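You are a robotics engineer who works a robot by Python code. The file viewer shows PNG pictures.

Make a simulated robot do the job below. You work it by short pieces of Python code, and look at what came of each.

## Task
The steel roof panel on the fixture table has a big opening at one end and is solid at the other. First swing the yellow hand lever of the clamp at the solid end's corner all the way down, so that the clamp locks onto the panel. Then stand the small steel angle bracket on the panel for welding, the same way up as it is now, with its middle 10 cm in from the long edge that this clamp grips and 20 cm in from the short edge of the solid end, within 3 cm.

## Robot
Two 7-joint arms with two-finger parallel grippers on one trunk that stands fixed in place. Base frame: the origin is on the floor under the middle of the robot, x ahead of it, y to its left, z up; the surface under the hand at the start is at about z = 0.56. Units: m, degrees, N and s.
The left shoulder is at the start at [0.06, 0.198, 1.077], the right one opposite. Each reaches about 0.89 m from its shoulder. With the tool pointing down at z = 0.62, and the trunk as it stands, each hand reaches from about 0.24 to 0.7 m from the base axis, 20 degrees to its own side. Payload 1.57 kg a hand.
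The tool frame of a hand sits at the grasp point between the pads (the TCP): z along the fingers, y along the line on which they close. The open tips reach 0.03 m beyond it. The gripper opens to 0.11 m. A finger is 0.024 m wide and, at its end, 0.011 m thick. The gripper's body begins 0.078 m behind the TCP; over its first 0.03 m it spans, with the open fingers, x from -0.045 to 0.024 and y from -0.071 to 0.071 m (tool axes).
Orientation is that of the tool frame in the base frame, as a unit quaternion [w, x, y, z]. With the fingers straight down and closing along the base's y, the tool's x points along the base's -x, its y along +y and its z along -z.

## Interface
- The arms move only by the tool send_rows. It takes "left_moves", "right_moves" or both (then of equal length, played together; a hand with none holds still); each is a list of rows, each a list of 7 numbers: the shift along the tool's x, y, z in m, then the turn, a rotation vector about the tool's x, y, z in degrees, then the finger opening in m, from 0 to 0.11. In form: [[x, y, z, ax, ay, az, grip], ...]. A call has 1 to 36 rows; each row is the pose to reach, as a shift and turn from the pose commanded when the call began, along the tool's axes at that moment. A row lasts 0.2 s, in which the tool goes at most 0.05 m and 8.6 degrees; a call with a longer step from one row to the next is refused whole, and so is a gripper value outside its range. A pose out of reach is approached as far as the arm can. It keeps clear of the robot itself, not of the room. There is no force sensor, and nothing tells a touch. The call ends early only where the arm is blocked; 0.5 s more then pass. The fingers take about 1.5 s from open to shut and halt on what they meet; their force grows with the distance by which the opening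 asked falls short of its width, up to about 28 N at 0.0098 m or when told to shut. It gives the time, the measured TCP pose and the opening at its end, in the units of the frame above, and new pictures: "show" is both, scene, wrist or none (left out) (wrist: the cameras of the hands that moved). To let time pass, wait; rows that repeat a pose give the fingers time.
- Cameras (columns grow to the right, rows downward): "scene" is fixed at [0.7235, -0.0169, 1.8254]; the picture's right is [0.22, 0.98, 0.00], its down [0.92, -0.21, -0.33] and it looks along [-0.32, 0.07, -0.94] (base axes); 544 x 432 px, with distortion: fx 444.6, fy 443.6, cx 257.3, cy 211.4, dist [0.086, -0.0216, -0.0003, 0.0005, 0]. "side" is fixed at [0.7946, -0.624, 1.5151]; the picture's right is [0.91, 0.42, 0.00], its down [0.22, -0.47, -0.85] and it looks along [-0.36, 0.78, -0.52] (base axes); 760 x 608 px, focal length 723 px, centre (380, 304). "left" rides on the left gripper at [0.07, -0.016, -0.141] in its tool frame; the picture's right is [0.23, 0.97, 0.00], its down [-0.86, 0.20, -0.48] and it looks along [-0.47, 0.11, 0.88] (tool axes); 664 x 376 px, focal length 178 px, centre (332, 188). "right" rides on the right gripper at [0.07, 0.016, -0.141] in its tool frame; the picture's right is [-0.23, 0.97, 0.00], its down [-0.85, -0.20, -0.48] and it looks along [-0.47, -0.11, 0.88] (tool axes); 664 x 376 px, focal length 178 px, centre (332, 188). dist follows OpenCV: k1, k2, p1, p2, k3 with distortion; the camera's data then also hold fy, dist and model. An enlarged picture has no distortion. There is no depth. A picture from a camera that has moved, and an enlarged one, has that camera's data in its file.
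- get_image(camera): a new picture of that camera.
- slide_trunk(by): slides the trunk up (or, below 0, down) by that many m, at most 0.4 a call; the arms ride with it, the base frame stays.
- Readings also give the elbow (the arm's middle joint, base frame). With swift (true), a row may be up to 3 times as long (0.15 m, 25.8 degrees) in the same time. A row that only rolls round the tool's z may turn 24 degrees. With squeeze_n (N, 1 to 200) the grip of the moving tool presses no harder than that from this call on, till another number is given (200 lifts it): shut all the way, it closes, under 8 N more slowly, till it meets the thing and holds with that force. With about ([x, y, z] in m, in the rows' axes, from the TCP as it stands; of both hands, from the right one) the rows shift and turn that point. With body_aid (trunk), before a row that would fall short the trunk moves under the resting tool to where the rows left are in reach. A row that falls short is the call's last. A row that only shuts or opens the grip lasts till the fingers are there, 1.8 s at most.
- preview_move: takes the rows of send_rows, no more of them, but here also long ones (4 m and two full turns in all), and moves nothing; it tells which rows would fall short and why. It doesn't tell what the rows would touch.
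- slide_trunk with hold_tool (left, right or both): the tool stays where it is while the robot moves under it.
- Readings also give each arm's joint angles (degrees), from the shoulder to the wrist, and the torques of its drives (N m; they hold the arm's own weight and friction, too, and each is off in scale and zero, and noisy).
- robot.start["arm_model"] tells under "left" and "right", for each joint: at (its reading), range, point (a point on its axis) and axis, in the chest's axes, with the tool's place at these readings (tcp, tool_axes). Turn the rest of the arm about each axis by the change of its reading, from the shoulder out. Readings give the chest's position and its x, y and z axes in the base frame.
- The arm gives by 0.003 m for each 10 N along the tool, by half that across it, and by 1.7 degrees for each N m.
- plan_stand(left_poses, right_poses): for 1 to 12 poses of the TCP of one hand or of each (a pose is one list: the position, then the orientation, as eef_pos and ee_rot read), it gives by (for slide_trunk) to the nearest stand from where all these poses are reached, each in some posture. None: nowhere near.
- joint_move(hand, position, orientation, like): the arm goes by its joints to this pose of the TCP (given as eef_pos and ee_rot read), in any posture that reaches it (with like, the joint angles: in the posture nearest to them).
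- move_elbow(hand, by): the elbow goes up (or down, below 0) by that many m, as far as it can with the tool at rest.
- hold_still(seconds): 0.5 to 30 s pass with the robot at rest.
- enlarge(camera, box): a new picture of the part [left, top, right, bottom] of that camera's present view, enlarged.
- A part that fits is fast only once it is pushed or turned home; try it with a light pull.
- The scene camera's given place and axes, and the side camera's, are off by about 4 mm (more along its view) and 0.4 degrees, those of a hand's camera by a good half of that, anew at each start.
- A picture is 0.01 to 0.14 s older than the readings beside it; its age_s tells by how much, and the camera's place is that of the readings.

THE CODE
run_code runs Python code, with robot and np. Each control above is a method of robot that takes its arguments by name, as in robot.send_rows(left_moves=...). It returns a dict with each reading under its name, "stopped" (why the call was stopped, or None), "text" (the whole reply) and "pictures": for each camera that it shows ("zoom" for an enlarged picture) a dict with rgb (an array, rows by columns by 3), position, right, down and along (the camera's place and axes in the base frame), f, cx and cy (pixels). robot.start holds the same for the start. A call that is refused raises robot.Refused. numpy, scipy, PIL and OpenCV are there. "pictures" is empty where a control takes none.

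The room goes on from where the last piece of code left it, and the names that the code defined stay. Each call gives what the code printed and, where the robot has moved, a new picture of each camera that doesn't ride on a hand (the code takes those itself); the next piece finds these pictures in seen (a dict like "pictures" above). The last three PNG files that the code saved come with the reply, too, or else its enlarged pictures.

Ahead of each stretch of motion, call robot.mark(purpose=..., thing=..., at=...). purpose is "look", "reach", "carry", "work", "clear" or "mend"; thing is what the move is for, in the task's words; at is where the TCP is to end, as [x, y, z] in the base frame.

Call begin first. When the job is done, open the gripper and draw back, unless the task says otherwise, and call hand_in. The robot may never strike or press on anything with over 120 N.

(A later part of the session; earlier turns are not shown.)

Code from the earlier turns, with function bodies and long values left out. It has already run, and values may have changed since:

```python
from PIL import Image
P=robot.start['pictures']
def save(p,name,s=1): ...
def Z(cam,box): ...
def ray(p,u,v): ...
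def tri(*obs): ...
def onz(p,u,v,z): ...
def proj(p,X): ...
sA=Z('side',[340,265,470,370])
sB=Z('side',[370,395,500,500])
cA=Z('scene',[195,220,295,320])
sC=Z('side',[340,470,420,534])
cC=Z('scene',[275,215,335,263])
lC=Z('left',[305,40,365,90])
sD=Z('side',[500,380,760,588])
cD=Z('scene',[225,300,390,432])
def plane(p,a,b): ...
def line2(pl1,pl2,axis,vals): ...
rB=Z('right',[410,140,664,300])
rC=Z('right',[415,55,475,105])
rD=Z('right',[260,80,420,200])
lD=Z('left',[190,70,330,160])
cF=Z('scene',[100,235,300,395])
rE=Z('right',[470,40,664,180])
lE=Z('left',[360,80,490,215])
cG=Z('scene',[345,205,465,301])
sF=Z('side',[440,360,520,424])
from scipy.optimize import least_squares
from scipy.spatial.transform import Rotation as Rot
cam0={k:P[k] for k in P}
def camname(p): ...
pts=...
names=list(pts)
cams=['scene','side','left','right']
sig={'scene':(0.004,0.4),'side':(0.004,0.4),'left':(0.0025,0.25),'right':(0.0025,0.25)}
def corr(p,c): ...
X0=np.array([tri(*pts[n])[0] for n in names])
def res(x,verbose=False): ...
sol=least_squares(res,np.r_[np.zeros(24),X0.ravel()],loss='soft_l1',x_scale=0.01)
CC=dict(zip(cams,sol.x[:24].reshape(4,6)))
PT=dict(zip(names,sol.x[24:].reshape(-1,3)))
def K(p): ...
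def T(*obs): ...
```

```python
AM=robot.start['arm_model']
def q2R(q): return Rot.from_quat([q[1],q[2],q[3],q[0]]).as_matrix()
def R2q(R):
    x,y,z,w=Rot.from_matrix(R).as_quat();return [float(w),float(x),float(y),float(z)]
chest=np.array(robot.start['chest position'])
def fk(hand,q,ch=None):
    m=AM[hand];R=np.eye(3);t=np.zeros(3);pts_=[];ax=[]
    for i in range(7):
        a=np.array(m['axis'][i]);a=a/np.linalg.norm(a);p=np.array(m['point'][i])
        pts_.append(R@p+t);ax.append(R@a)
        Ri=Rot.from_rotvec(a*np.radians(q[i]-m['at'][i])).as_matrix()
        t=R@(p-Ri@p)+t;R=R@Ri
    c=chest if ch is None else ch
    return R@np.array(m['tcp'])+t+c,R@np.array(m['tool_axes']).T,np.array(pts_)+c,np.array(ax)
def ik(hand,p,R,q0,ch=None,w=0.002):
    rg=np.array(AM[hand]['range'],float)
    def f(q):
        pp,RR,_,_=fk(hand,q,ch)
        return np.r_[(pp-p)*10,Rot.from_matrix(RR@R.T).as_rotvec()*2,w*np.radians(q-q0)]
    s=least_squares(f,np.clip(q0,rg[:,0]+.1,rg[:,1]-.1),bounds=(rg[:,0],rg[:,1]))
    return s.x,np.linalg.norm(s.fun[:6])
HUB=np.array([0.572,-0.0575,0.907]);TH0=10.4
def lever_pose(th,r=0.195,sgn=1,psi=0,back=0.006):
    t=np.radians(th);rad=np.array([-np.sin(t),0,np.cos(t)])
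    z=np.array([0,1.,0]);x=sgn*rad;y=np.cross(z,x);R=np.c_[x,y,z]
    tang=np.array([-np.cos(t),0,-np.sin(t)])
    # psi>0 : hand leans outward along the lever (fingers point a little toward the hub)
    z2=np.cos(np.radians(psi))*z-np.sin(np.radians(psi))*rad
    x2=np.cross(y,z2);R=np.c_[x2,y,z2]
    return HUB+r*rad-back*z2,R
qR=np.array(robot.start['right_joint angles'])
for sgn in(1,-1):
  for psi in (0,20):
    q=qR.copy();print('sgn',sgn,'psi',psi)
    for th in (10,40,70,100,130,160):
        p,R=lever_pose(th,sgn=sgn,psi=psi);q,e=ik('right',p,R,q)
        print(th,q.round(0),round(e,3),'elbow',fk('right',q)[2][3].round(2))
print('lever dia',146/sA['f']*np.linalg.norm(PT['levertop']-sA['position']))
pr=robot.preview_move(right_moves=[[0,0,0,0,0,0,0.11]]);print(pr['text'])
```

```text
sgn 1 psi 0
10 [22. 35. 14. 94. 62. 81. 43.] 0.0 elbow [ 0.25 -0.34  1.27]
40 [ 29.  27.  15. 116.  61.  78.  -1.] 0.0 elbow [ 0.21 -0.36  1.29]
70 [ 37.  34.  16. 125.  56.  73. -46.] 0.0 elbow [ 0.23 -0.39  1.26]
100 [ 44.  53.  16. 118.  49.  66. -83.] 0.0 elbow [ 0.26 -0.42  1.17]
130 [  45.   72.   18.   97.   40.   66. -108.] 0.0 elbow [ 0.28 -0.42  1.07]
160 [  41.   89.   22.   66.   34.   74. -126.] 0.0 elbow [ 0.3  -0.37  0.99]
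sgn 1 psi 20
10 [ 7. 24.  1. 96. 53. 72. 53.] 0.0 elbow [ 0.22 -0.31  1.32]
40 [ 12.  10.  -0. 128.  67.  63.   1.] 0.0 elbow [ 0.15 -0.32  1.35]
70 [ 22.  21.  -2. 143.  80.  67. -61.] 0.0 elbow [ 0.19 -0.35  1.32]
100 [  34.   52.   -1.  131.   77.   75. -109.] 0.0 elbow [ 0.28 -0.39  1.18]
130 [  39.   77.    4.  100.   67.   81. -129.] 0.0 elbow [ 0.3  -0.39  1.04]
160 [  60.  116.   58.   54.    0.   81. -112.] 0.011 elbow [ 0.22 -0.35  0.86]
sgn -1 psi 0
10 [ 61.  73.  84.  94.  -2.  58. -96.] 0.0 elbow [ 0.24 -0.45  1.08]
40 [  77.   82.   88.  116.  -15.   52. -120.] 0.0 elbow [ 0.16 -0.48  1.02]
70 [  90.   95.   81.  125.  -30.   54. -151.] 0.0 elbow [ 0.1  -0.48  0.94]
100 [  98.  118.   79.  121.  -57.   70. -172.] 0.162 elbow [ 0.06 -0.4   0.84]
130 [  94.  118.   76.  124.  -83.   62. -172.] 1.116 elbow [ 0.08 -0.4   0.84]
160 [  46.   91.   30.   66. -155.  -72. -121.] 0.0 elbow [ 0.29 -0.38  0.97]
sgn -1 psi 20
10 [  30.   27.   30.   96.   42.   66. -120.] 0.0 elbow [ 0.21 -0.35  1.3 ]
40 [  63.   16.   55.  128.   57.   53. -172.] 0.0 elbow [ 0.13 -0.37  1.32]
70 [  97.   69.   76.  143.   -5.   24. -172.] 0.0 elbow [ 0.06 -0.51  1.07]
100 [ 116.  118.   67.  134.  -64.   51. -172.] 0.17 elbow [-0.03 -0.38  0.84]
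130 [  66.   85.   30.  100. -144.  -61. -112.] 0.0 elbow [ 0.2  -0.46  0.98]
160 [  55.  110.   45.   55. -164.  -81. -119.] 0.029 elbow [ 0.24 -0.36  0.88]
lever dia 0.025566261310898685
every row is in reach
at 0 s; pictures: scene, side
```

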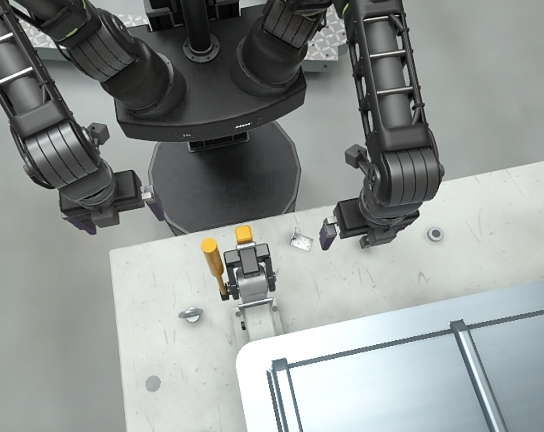

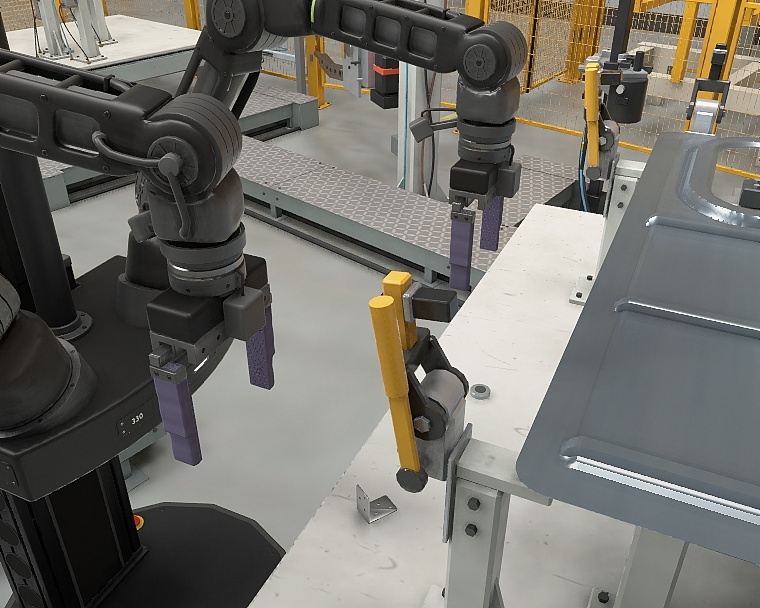

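```python
from scipy.spatial.transform import Slerp
cmd={'left':(np.array(robot.start['left_eef_pos']),q2R(robot.start['left_ee_rot'])),
     'right':(np.array(robot.start['right_eef_pos']),q2R(robot.start['right_ee_rot']))}
def to_rows(hand,poses,grips,base=None):
    p0,R0=cmd[hand] if base is None else base
    if np.isscalar(grips):grips=[grips]*len(poses)
    return [[*map(float,R0.T@(p-p0)),*map(float,np.degrees(Rot.from_matrix(R0.T@R).as_rotvec())),float(g)] for (p,R),g in zip(poses,grips)]
def steps(poses,base):
    out=[];a=base
    for b in poses:
        out.append((np.linalg.norm(b[0]-a[0]),np.degrees(Rot.from_matrix(a[1].T@b[1]).magnitude())));a=b
    return np.array(out)
def bez(cp,s):
    cp=[np.array(c,float) for c in cp]
    while len(cp)>1: cp=[(1-s)*a+s*b for a,b in zip(cp[:-1],cp[1:])]
    return cp[0]
def slerp(R0,R1,s): return R0@Rot.from_rotvec(s*Rot.from_matrix(R0.T@R1).as_rotvec()).as_matrix()
def handpts(p,R,g):
    L=[]
    for sy in(-1,1):
        for z in np.linspace(-0.078,0.03,12):
            for x in(-0.012,0.012):
                for y in (g/2,g/2+0.014): L.append([x,sy*y,z])
    for x in(-0.045,-0.01,0.024):
        for y in np.linspace(-0.071,0.071,7):
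            for z in(-0.078,-0.11,-0.14):L.append([x,y,z])
    for y in(-0.03,0,0.03):
        for x in (0.06,0.09):
            for z in (-0.125,-0.16): L.append([x,y,z])
    return p+np.array(L)@R.T
def segd(X,a,b):
    a=np.array(a);b=np.array(b);t=np.clip((X-a)@(b-a)/((b-a)@(b-a)),0,1)
    return np.linalg.norm(X-a-t[:,None]*(b-a),axis=1).min()
pg,Rg=lever_pose(TH0)
p0,R0=cmd['right']
pre=pg+np.array([0,-0.065,0])
N=17
app=[(bez([p0,p0+[0.05,-0.01,0.01],pre+[0,-0.05,0],pre],(i+1)/N),slerp(R0,Rg,(i+1)/N)) for i in range(N)]
gr=list(np.linspace(0.11,0.07,N+1)[1:])
print(steps(app,cmd['right']).max(0))
print([round(segd(handpts(p,R,g),HUB,PT['levertop'])-0.013,3) for (p,R),g in zip(app,gr)])
arc=[lever_pose(t) for t in (10.4,25,40,55,70,85,100,115,130,145,160)]
pr=robot.preview_move(right_moves=to_rows('right',app+arc,gr+[0.03]*len(arc)));print(pr['text'])
```

```text
[0.00911323 6.71333987]
[np.float64(0.082), np.float64(0.088), np.float64(0.085), np.float64(0.078), np.float64(0.072), np.float64(0.067), np.float64(0.062), np.float64(0.057), np.float64(0.053), np.float64(0.051), np.float64(0.05), np.float64(0.051), np.float64(0.051), np.float64(0.049), np.float64(0.047), np.float64(0.045), np.float64(0.042)]
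right hand would fall short: row 3, 4, 5, 6, 7, 8, 9, 10, 11, 12, 13, 14, 15, 16, 17, 18 (row 3: joint 6 at its end (1 is at the shoulder); short by 0.01 m and 8.0 degrees; another posture of the arm reaches the last pose; with body_aid the robot looks for a place from which the rows are in reach)
at 0 s; pictures: scene, side
```

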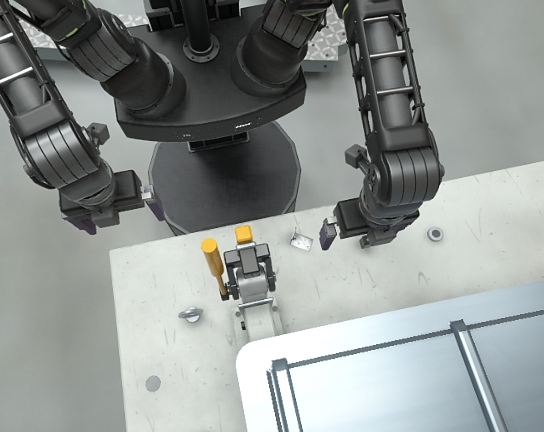

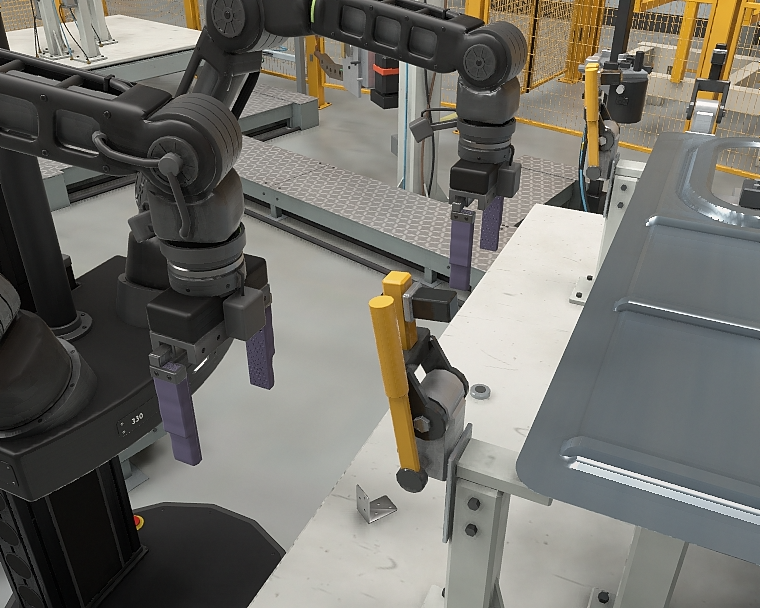

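```python
def Rx(a):return Rot.from_euler('x',a,degrees=True).as_matrix()
def Ry(a):return Rot.from_euler('y',a,degrees=True).as_matrix()
def Rz(a):return Rot.from_euler('z',a,degrees=True).as_matrix()
Rdown=np.array([[-1,0,0],[0,1,0],[0,0,-1.]])
def mkapp(b,N=18,psi=0):
    pg,Rg=lever_pose(TH0,psi=psi);pre=pg-0.06*Rg[:,2]
    out=[]
    for i in range(N):
        s=(i+1)/N
        Rb=Rx((90-psi)*s)@Rz(-(90-TH0)*s)@Rdown
        Re=Rx(90-psi)@Rz(-(90-TH0))@Rdown
        R=Rb@slerp(np.eye(3),Re.T@Rg,s)
        R=Rot.from_rotvec(np.cross(R[:,2],[1,0,0])*np.radians(b)*np.sin(np.pi*s)).as_matrix()@R
        out.append((bez([p0,p0+[0.06,0,0.0],pre-0.04*Rg[:,2],pre],s),R))
    return out
for psi in (0,12):
  for b in (0,12,22):
    app=mkapp(b,psi=psi);gr=list(np.linspace(0.11,0.07,len(app)+1)[1:])
    arc=[lever_pose(t,psi=psi) for t in (10.4,25,40,55,70,85,100,115,130,145,160)]
    pr=robot.preview_move(right_moves=to_rows('right',app+arc,gr+[0.03]*len(arc)))
    print(psi,b,steps(app,cmd['right']).max(0),min([round(segd(handpts(p,R,g),HUB,PT['levertop'])-0.013,3) for (p,R),g in zip(app,gr)]),pr['text'])
```

```text
0 0 [0.00985045 6.67410188] 0.038 every row is in reach
0 12 [0.00985045 7.32822311] 0.038 every row is in reach
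0 22 [0.00985045 8.00168012] 0.038 every row is in reach
12 0 [0.00982028 6.28235197] 0.036 every row is in reach
12 12 [0.00982028 6.90600978] 0.036 every row is in reach
12 22 [0.00982028 7.63511596] 0.036 every row is in reach
at 0 s; pictures: scene, side
```

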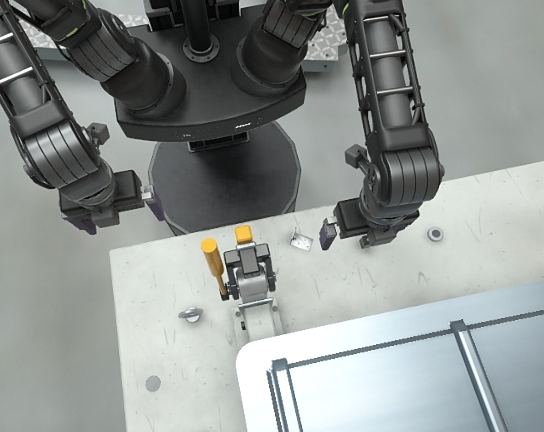

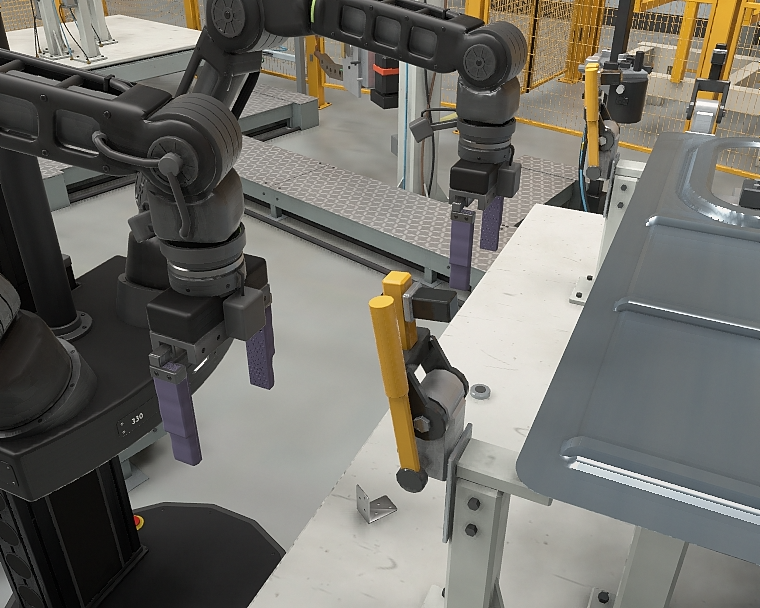

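```python
log=[]
def go(hand,poses,grips,show='wrist',**kw):
    st=steps(poses,cmd[hand]);assert st[:,0].max()<=0.05 and st[:,1].max()<=8.6,st.max(0)
    r=robot.send_rows(**{hand+'_moves':to_rows(hand,poses,grips)},show=show,**kw)
    cmd[hand]=poses[-1];log.append(r)
    p=np.array(r[hand+'_eef_pos']);R=q2R(r[hand+'_ee_rot'])
    print('stopped',r['stopped'],'| t',r['time_s'],'pos',p,'err(tool,mm)',(poses[-1][1].T@(p-poses[-1][0])*1000).round(1),'rot err',np.degrees(Rot.from_matrix(poses[-1][1].T@R).as_rotvec()).round(2),'grip',r[hand+'_gripper_width'])
    print(' q',r[hand+'_joint angles'],'tau',r[hand+'_joint torques'],'chest',r.get('chest position'))
    return r
app=mkapp(8,N=17);gr=list(np.linspace(0.11,0.07,len(app)+1)[1:])
robot.mark(purpose='reach',thing='yellow hand lever of the clamp',at=[float(v) for v in pg.round(3)])
r=go('right',app,gr)
print(r['text'])
save(r['pictures']['right'],'r.png',2)
```

```text
stopped None | t 4.3 pos [ 0.5378 -0.1234  1.0991] err(tool,mm) [0.1 1.  0.1] rot err [ 0.18 -0.04  0.14] grip 0.07
 q [41.1, 37.7, 32.9, 90.2, 48.8, 81.4, 49.7] tau [-3.92, -15.28, 7.75, -5.44, 1.19, 0.69, 0.04] chest [0.0018, -0.001, 1.076]
time_s: 4.3
left_eef_pos: [0.5493, 0.1973, 1.0853]
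left_ee_rot: [-0.001, 0.0, 1.0, 0.0]
left_gripper_width: 0.1101
left_joint angles: [-33.1, 27.1, -33.1, 76.8, -5.7, 81.0, 3.8]
left_joint torques: [-4.23, -10.31, 1.72, -7.77, -0.06, 0.03, 0.09]
left_elbow: [0.2085, 0.2163, 1.3488]
right_eef_pos: [0.5378, -0.1234, 1.0991]
right_ee_rot: [-0.454, 0.453, 0.544, 0.542]
right_gripper_width: 0.07
right_joint angles: [41.1, 37.7, 32.9, 90.2, 48.8, 81.4, 49.7]
right_joint torques: [-3.92, -15.28, 7.75, -5.44, 1.19, 0.69, 0.04]
right_elbow: [0.2328, -0.3934, 1.2451]
right joints allow a turn about the tool's z of: [120.0, -280.0]
trunk travel left (down, up): [-0.525, 0.065]
chest position: [0.0018, -0.001, 1.076]
chest axes: [[1.0, 0.0, -0.002], [0.0, 1.0, 0.0005], [0.002, -0.0005, 1.0]]
at 4 s; pictures: scene, side, r.png
```

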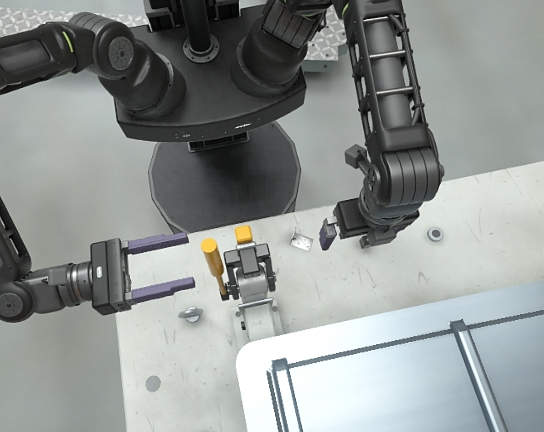

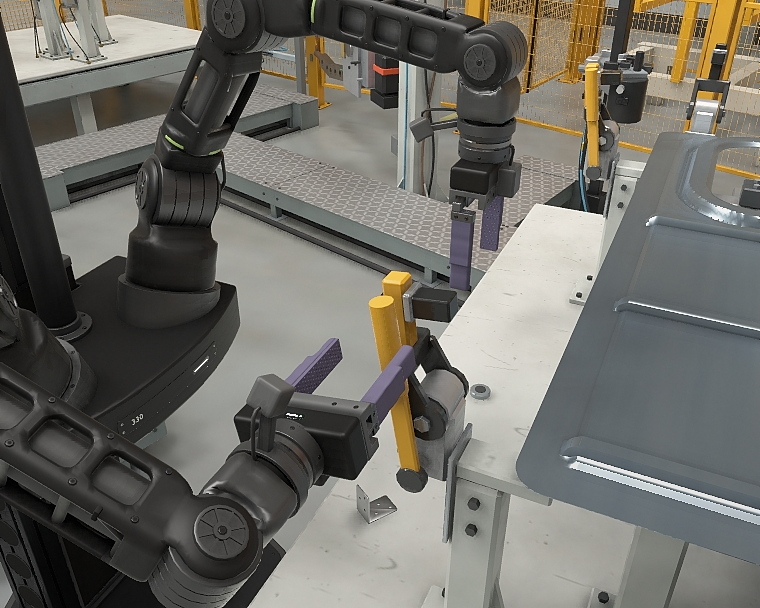

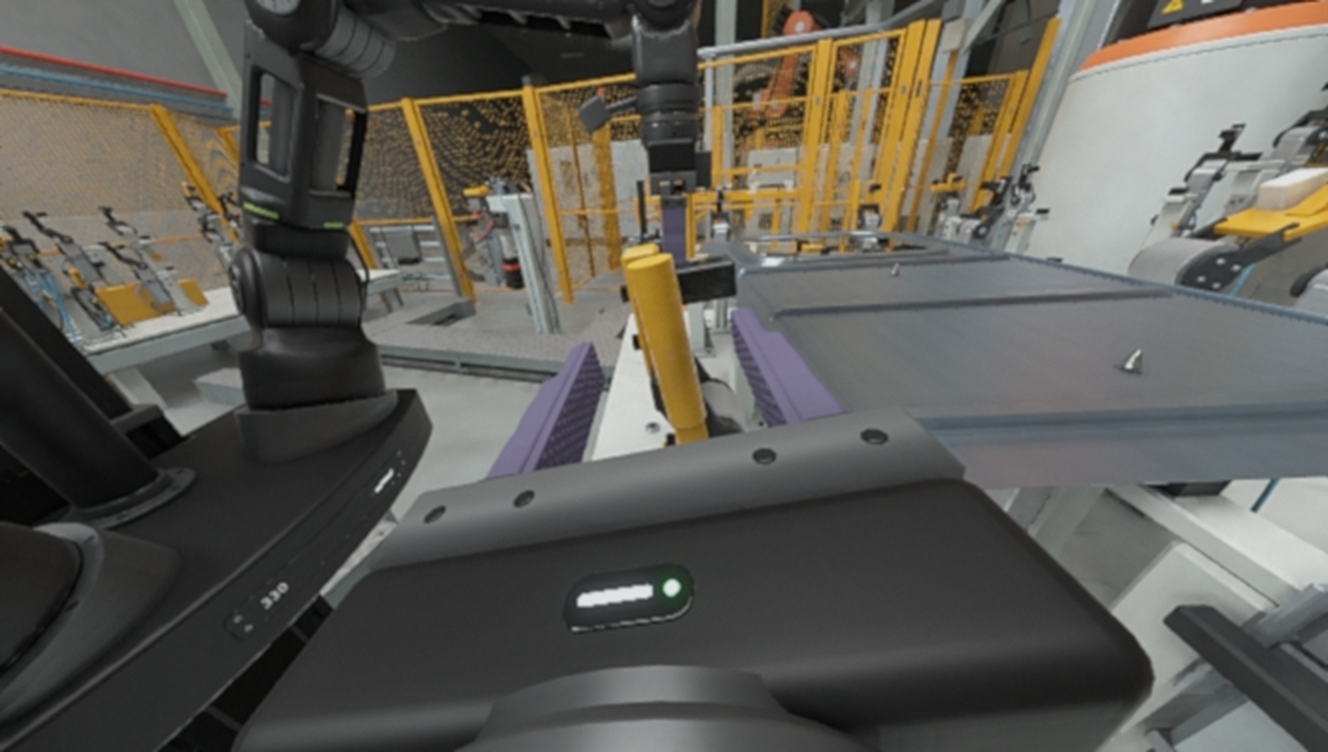

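```python
from PIL import ImageDraw
def overlay(p,X,name,lines=()):
    im=Image.fromarray(p['rgb'].astype(np.uint8));d=ImageDraw.Draw(im)
    for x in X:
        u,v=proj(p,x);d.ellipse([u-2,v-2,u+2,v+2],fill=(255,0,0))
    for a,b in lines:
        d.line([tuple(proj(p,a)),tuple(proj(p,b))],fill=(0,255,0))
    im.save(name)
def toolpts(r,hand):
    p=np.array(r[hand+'_eef_pos']);R=q2R(r[hand+'_ee_rot']);g=r[hand+'_gripper_width']
    return [p+R@np.array([x,s*g/2,0.03]) for x in(-0.012,0.012) for s in(-1,1)]
z=Z('right',[270,110,400,240])
overlay(z,[PT['levertop'],PT['armtop']]+toolpts(r,'right'),'a.png',[(HUB,PT['levertop'])])
z=K(Z('scene',[150,215,290,327]))
overlay(z,[PT['levertop'],PT['armtop'],HUB]+toolpts(r,'right'),'b.png',[(HUB,PT['levertop'])])
z=K(Z('side',[270,270,470,500]))
overlay(z,[PT['levertop'],PT['armtop'],HUB]+toolpts(r,'right'),'c.png',[(HUB,PT['levertop'])])
```

```text
at 4 s; pictures: a.png, b.png, c.png
```

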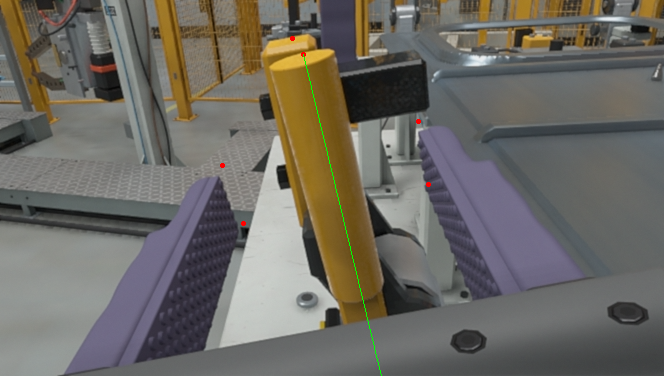

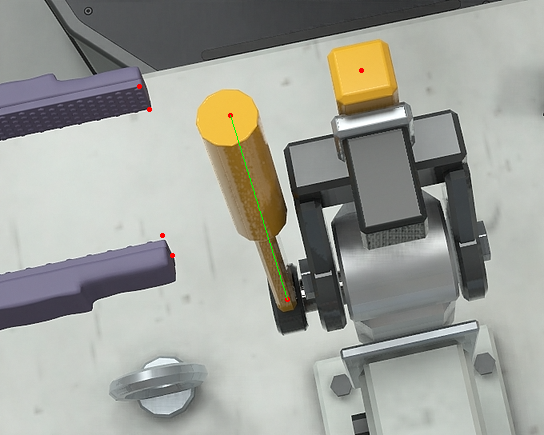

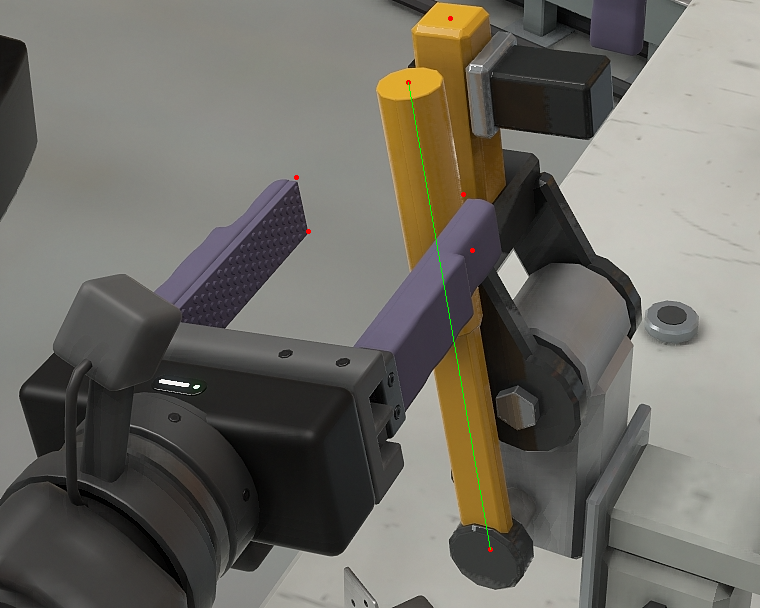

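```python
pre=cmd['right'][0]
poses=[(pre+(pg-pre)*s,Rg) for s in (0.4,0.8,1.0,1.0)]
r=go('right',poses,[0.062,0.054,0.048,0.0])
z=Z('scene',[150,215,290,327])
```

```text
stopped None | t 6.5 pos [ 0.5371 -0.0636  1.1004] err(tool,mm) [ 1.5  0.6 -0.1] rot err [-0.1  -0.12  0.07] grip 0.026
 q [43.1, 40.8, 43.3, 95.4, 46.3, 69.8, 50.6] tau [-4.43, -14.78, 8.32, -2.98, 0.79, 1.22, -0.08] chest [0.002, -0.0017, 1.0773]
at 7 s; pictures: scene, side, 042_zoom.png
```

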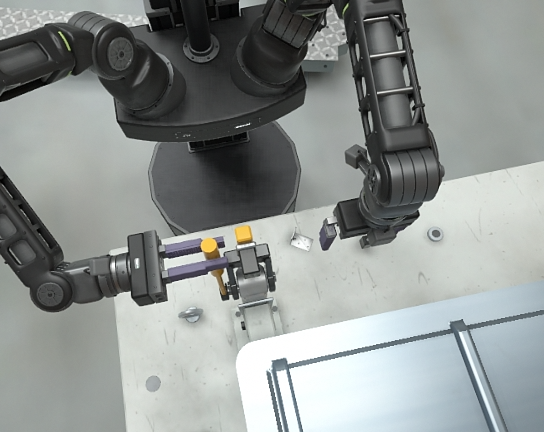

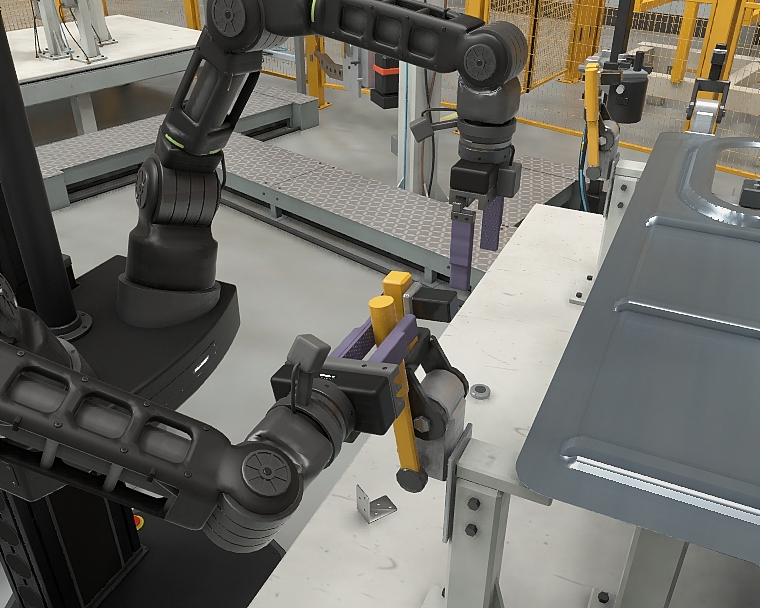

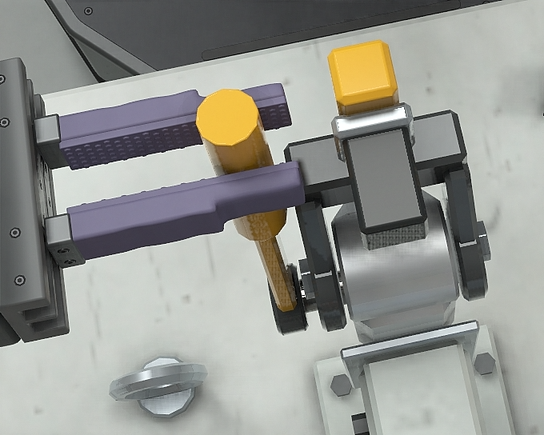

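```python
robot.mark(purpose='work',thing='yellow hand lever of the clamp',at=[float(v) for v in lever_pose(55)[0].round(3)])
ths=[12,14,17,21,26,32,38,44,50,55]
r=go('right',[lever_pose(t) for t in ths],0.0)
zs=K(Z('side',[250,270,560,520]));zc=K(Z('scene',[150,190,320,360]))
```

```text
stopped None | t 9.7 pos [ 0.4122 -0.0647  1.0203] err(tool,mm) [ 0.9  1.2 -1.2] rot err [-0.13  0.13 -0.36] grip 0.026
 q [64.0, 40.1, 51.2, 122.9, 42.5, 61.2, -11.3] tau [-2.56, -11.89, 8.01, -0.52, 0.96, 1.58, 0.26] chest [0.0018, -0.0002, 1.0761]
at 10 s; pictures: scene, side, 045_zoom.png, 046_zoom.png
```

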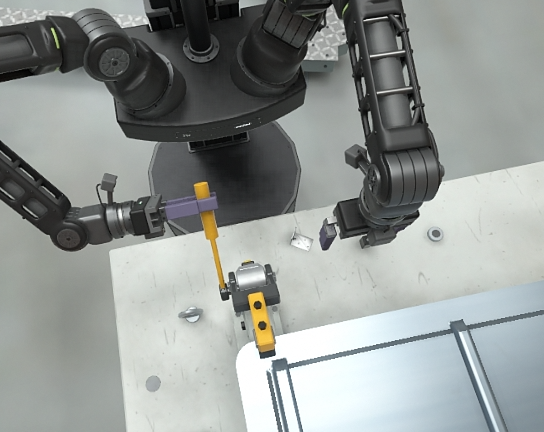

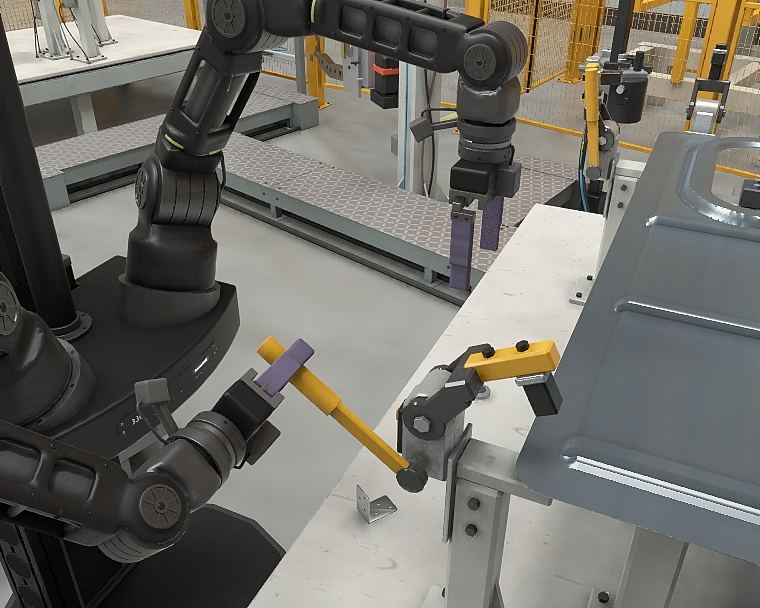

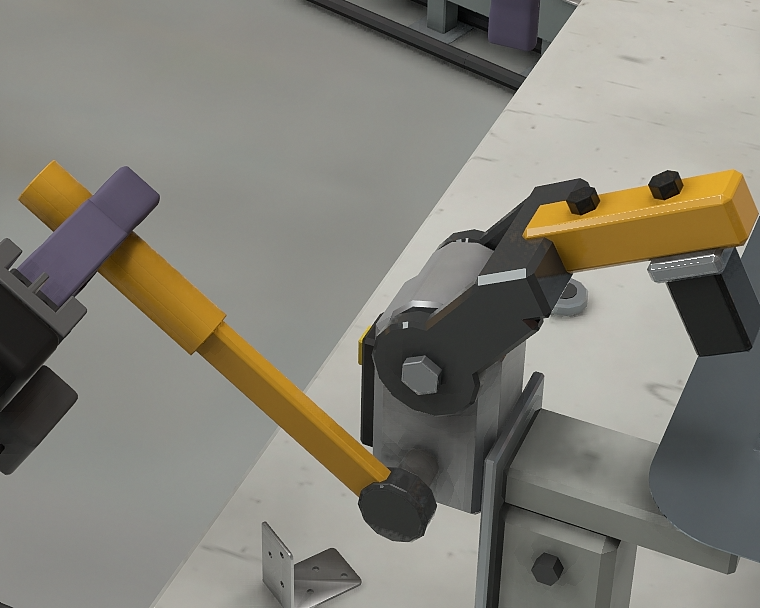

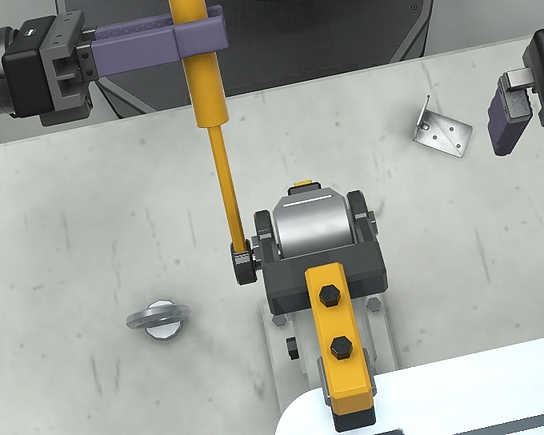

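```python
def ony(p,u,v,y):
    o,d=ray(p,u,v);return o+d*(y-o[1])/d[1]
PIV=np.array([0.5763,0,0.978])
def ang(X): d=X-PIV;return round(np.degrees(np.arctan2(d[2],d[0])),1),round(np.hypot(d[0],d[2]),4)
a0=ony(K(sA),636,222,-0.0125);a0b=ony(K(sA),636,334,-0.0125);print(a0,ang(a0),a0b,ang(a0b))
a1=ony(zs,749,349,-0.0125);a1b=ony(zs,700,355,-0.0125);print(a1,ang(a1),a1b,ang(a1b))
print('lever end',ony(zs,37,180,-0.057),'hub face',ony(zs,392,511,-0.066))
```

```text
[ 0.58869555 -0.0125      1.12304896] (np.float64(85.1), np.float64(0.1456)) [ 0.59003676 -0.0125      1.0994742 ] (np.float64(83.5), np.float64(0.1222))
[ 0.71463038 -0.0125      1.02042673] (np.float64(17.1), np.float64(0.1447)) [ 0.69438412 -0.0125      1.00973157] (np.float64(15.0), np.float64(0.1223))
lever end [ 0.38254193 -0.057       1.0385434 ] hub face [ 0.57287483 -0.066       0.9117936 ]
at 10 s; pictures: none, as the robot has not moved
```

```python
robot.mark(purpose='work',thing='yellow hand lever of the clamp',at=[float(v) for v in lever_pose(73)[0].round(3)])
r=go('right',[lever_pose(t) for t in (60,65,69.5,73)],0.0)
zs=K(Z('side',[470,350,600,470]))
```

```text
stopped None | t 11.0 pos [ 0.3877 -0.0622  0.9675] err(tool,mm) [-1.1  4.   1.3] rot err [-0.37 -0.27 -0.07] grip 0.026
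 q [67.9, 48.1, 48.9, 125.6, 35.4, 56.4, -33.2] tau [-3.61, -10.07, 7.0, 2.98, -0.23, 1.52, 0.09] chest [0.0021, -0.0004, 1.0762]
at 11 s; pictures: scene, side, 049_zoom.png
```

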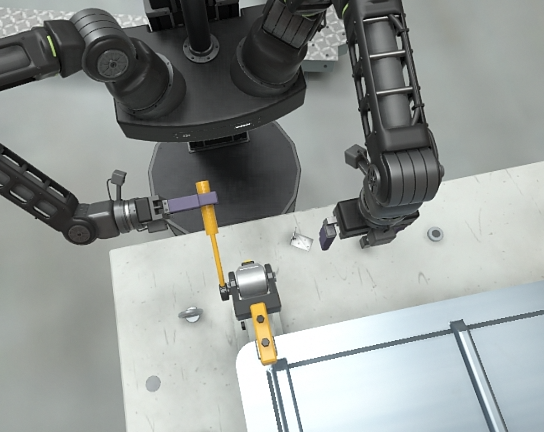

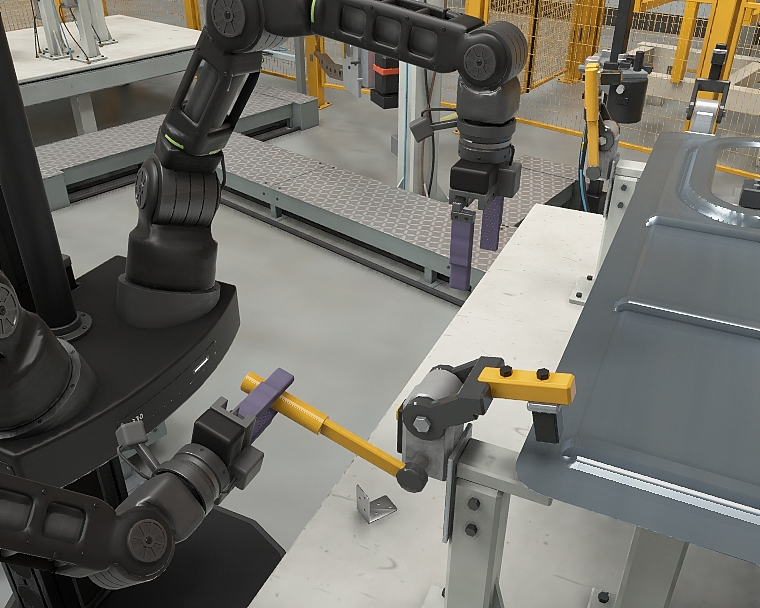

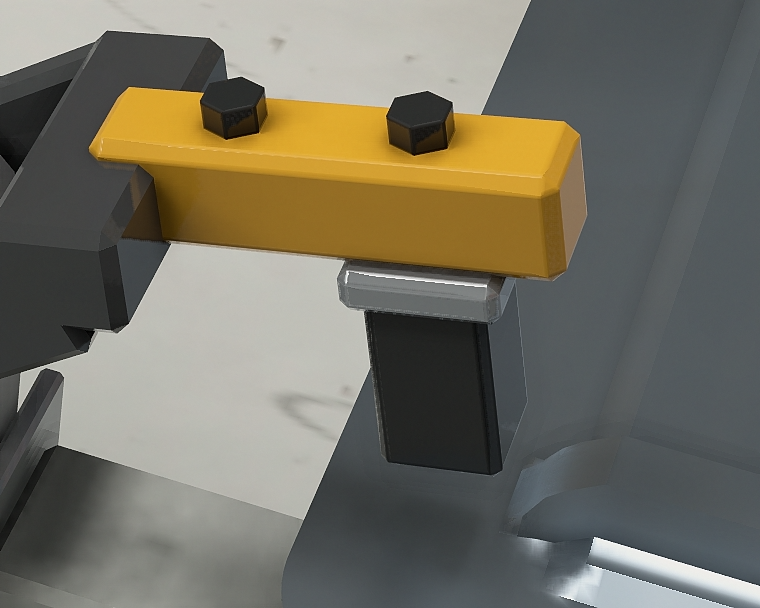

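```python
a2=ony(zs,497,473,-0.0125);a2b=ony(zs,384,461,-0.0125);print(a2,ang(a2),a2b,ang(a2b))
def Jac(hand,q):
    p,R,pt,ax=fk(hand,q);return np.array([np.cross(ax[i],p-pt[i]) for i in range(7)]).T,ax.T
def gravcols(hand,q):
    p,R,pt,ax=fk(hand,q);cols=[]
    # point masses: elbow, wrist, tcp
    for X,n in ((pt[3],3),(pt[5],5),(p,7)):
        cols.append([ (np.cross(ax[i],X-pt[i])@[0,0,9.81]) if i<n else 0 for i in range(7)])
    return np.array(cols).T
data=[('right',robot.start),('left',robot.start),('right',log[0]),('right',log[1])]
A=np.vstack([gravcols(h,d[h+'_joint angles']) for h,d in data]);b=np.concatenate([d[h+'_joint torques'] for h,d in data])
mg=np.linalg.lstsq(A,b,rcond=None)[0];print('masses',mg,'res',(b-A@mg).round(1).reshape(-1,7))
def force(r,hand='right'):
    q=r[hand+'_joint angles'];t=np.array(r[hand+'_joint torques'])-gravcols(hand,q)@mg
    J,_=Jac(hand,q);w=np.array([1,1,1,1,2,2,2.]);F=np.linalg.lstsq(J.T*w[:,None],t*w,rcond=None)[0]
    R=q2R(r[hand+'_ee_rot']);return 'F by hand (base)',F.round(1),'tool',(R.T@F).round(1),'resid',(t-J.T@F).round(1)
for x in log:print(force(x))
```

```text
[ 0.72127191 -0.0125      0.98128925] (np.float64(1.3), np.float64(0.145)) [ 0.69756562 -0.0125      0.9754814 ] (np.float64(-1.2), np.float64(0.1213))
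masses [2.47069907 1.63154966 0.65037108] res [[ 0.9  0.   0.8 -0.   0.   0.   0. ]
 [ 0.7  1.2  0.8  0.1 -0.1 -0.   0.1]
 [ 1.2 -0.2  1.3 -0.9 -0.1 -0.1  0. ]
 [ 0.7 -0.7  0.9  1.1 -0.5  0.5 -0.1]]
('F by hand (base)', array([ 0.3, -1.3,  0.9]), 'tool', array([ 0.8,  0.5, -1.3]), 'resid', array([ 0.7,  0.2,  1.4, -0.3, -0.4, -0.1,  0. ]))
('F by hand (base)', array([-3.2, -1.4,  0.3]), 'tool', array([ 0.9, -3.1, -1.4]), 'resid', array([ 0.6, -0.5,  0.8,  0.4, -0.2, -0.3, -0.1]))
('F by hand (base)', array([-2.3, -2.5,  2.3]), 'tool', array([ 3.2,  0.6, -2.5]), 'resid', array([ 0.8, -1.1,  1. ,  0.8,  0. , -0.3,  0.3]))
('F by hand (base)', array([-5.4,  1.7, -1.6]), 'tool', array([ 4.7, -3.1,  1.6]), 'resid', array([ 0.7, -0.2,  0.7,  0.5, -0. , -0.2,  0.1]))
at 11 s; pictures: none, as the robot has not moved
```

```python
robot.mark(purpose='work',thing='yellow hand lever of the clamp',at=[float(v) for v in lever_pose(110)[0].round(3)])
r=go('right',[lever_pose(t) for t in (78,83,88,92,96,99,102,104)],0.0)
print(force(r))
def th_of(r):
    d=np.array(r['right_eef_pos'])-HUB;return np.degrees(np.arctan2(-d[0],d[2]))
print(th_of(r))
zs=K(Z('side',[470,350,600,470]))
```

```text
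stopped None | t 13.0 pos [ 0.3849 -0.0634  0.8631] err(tool,mm) [-2.8  2.7  0.1] rot err [-0.31 -0.12 -0.21] grip 0.026
 q [69.8, 67.4, 43.6, 116.5, 18.7, 52.7, -63.2] tau [-2.35, -10.59, 4.51, 3.07, -0.85, 0.89, 0.12] chest [0.0023, -0.0014, 1.0742]
('F by hand (base)', array([-5.6, -1.5, -5.6]), 'tool', array([ 6.8, -4.1, -1.5]), 'resid', array([ 0.4, -0. ,  0.4,  0.3, -0.1, -0.1,  0.1]))
103.2046705807189
at 13 s; pictures: scene, side, 052_zoom.png
```

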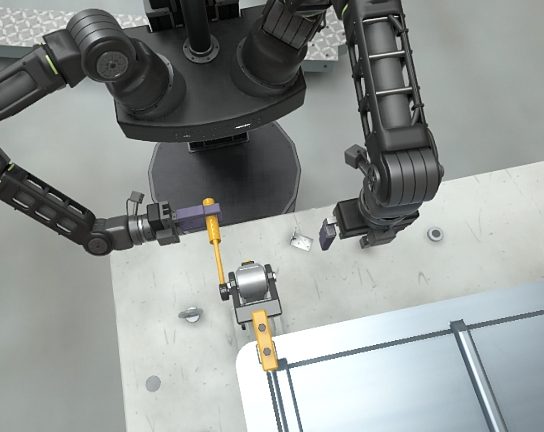

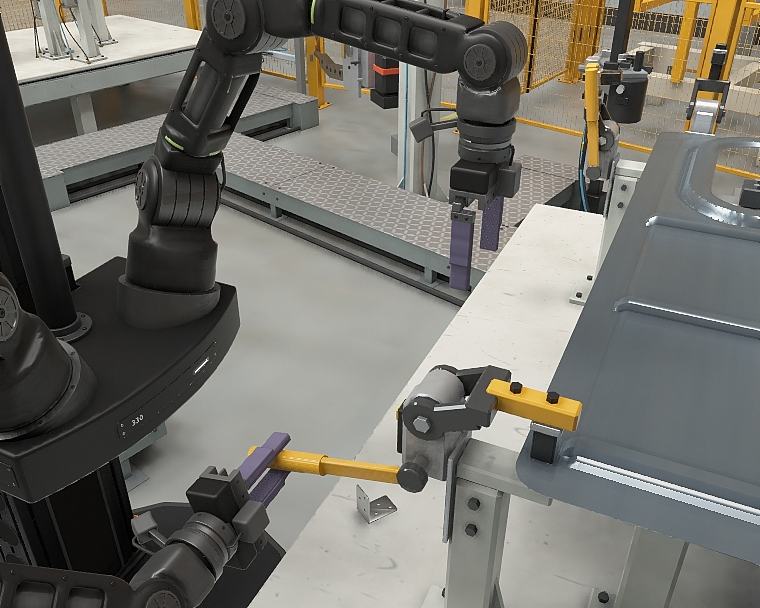

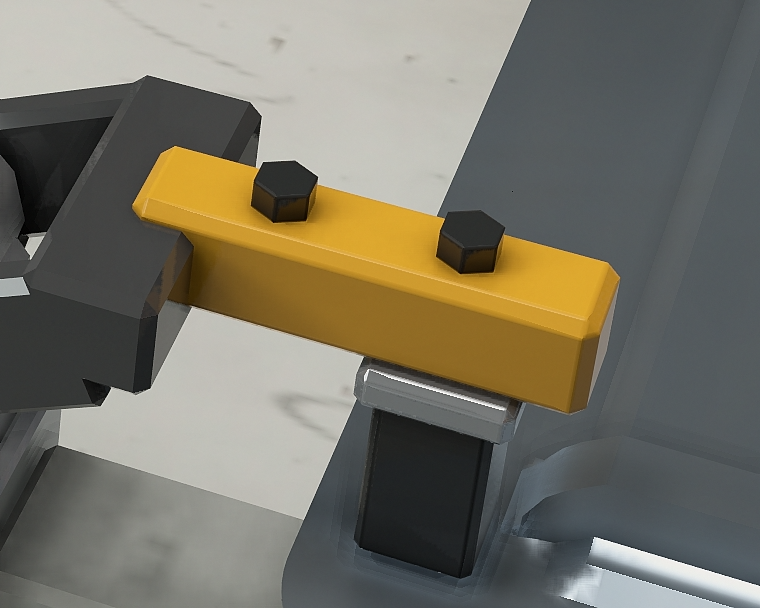

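```python
a3=ony(zs,467,577,-0.0125);a3b=ony(zs,356,546,-0.0125);print(a3,ang(a3),a3b,ang(a3b))
r=go('right',[lever_pose(t) for t in (106.5,109,111)],0.0)
print(force(r),th_of(r))
zs=K(Z('side',[470,350,600,470]))
```

```text
[ 0.71884216 -0.0125      0.95033706] (np.float64(-11.0), np.float64(0.1452)) [ 0.69438428 -0.0125      0.94949716] (np.float64(-13.6), np.float64(0.1215))
stopped None | t 14.2 pos [ 0.3891 -0.0632  0.8453] err(tool,mm) [-2.1  7.9  0.3] rot err [-0.48 -0.09  0.8 ] grip 0.026
 q [69.3, 71.4, 43.0, 112.6, 15.7, 53.6, -68.3] tau [-2.22, -10.61, 1.2, 1.38, -2.68, -1.89, -0.36] chest [0.0018, -0.0014, 1.0741]
('F by hand (base)', array([ -4. ,   2.8, -18.6]), 'tool', array([ 10.2, -16.1,   2.6]), 'resid', array([ 0.4, -0.7,  1.1,  0.7, -0.5, -0.3, -0.4])) 108.64145303184148
at 14 s; pictures: scene, side, 055_zoom.png
```

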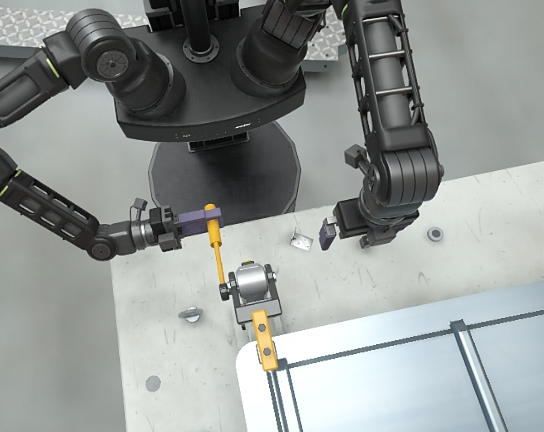

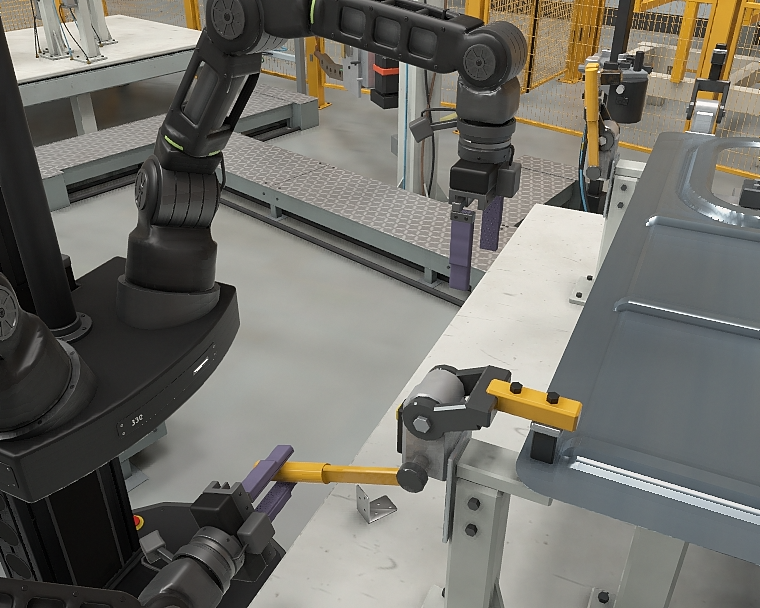

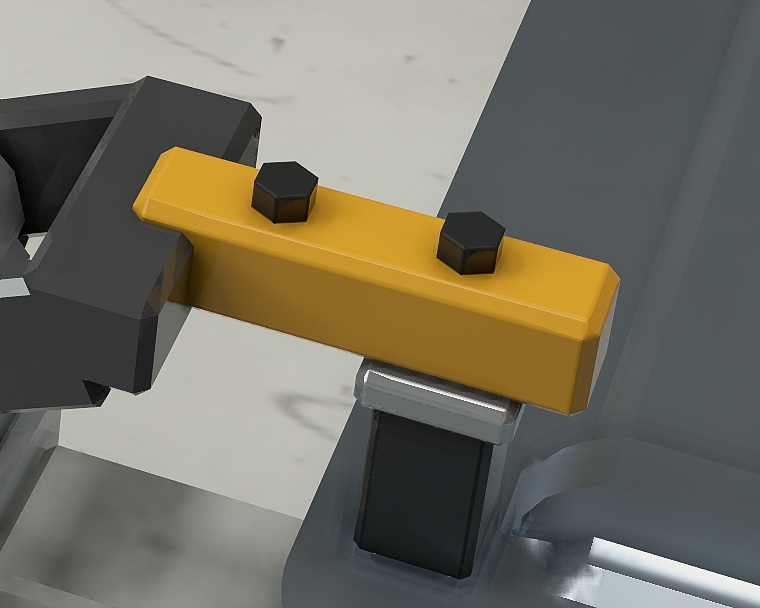

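```python
def lever_angle(show=False):
    z=K(Z('side',[290,430,430,520]));im=z['rgb'].astype(int)
    m=(im[...,0]>110)&(im[...,0]-im[...,2]>70)
    X=[]
    for u in range(300,520,10):
        v=np.where(m[:,u])[0]
        if len(v)>20: X.append(ony(z,u,(v.min()+v.max())/2,-0.0575))
    X=np.array(X);k=np.polyfit(X[:,0],X[:,2],1)
    return 90+np.degrees(np.arctan(k[0])),np.polyval(k,0.572),np.polyval(k,0.45)
print(lever_angle())
```

```text
(np.float64(110.12712823311382), np.float64(0.9082378839761862), np.float64(0.863526712708874))
at 14 s; pictures: 057_zoom.png
```

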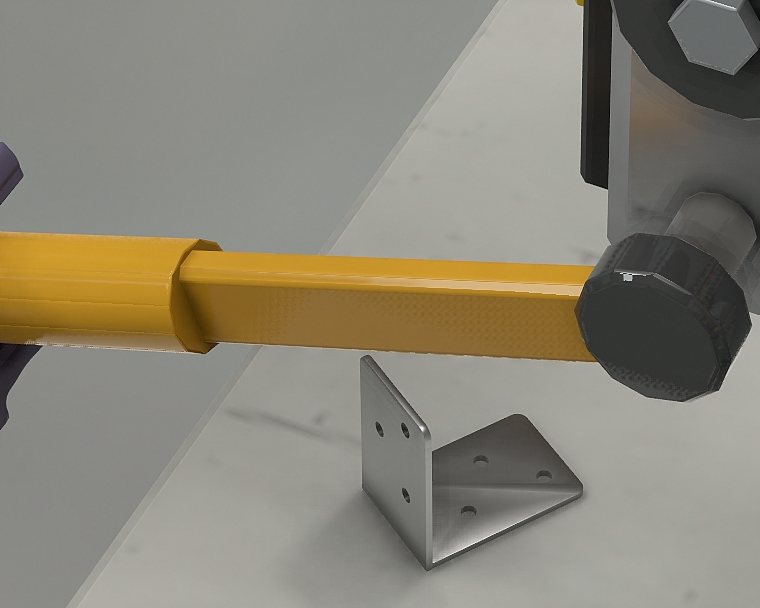

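```python
r=go('right',[lever_pose(t) for t in (112.5,114)],0.0)
print(force(r),th_of(r))
print(lever_angle())
```

```text
stopped None | t 14.8 pos [ 0.3896 -0.0628  0.8453] err(tool,mm) [-3.3 17.8  0.7] rot err [-2.05 -0.1   1.49] grip 0.0265
 q [69.1, 73.0, 43.1, 110.9, 15.0, 55.2, -70.0] tau [-0.64, -11.83, -4.97, -6.82, -5.46, -7.89, -0.82] chest [-0.0011, -0.0018, 1.0752]
('F by hand (base)', array([  4.8,   5.7, -44.1]), 'tool', array([ 12.5, -42.7,   4.2]), 'resid', array([-0.4, -1.5,  2. ,  0.3, -1.1, -0.3, -0.8])) 108.68900957310137
(np.float64(110.14536828028729), np.float64(0.9082530670715601), np.float64(0.8634978356425573))
at 15 s; pictures: scene, side, 059_zoom.png
```

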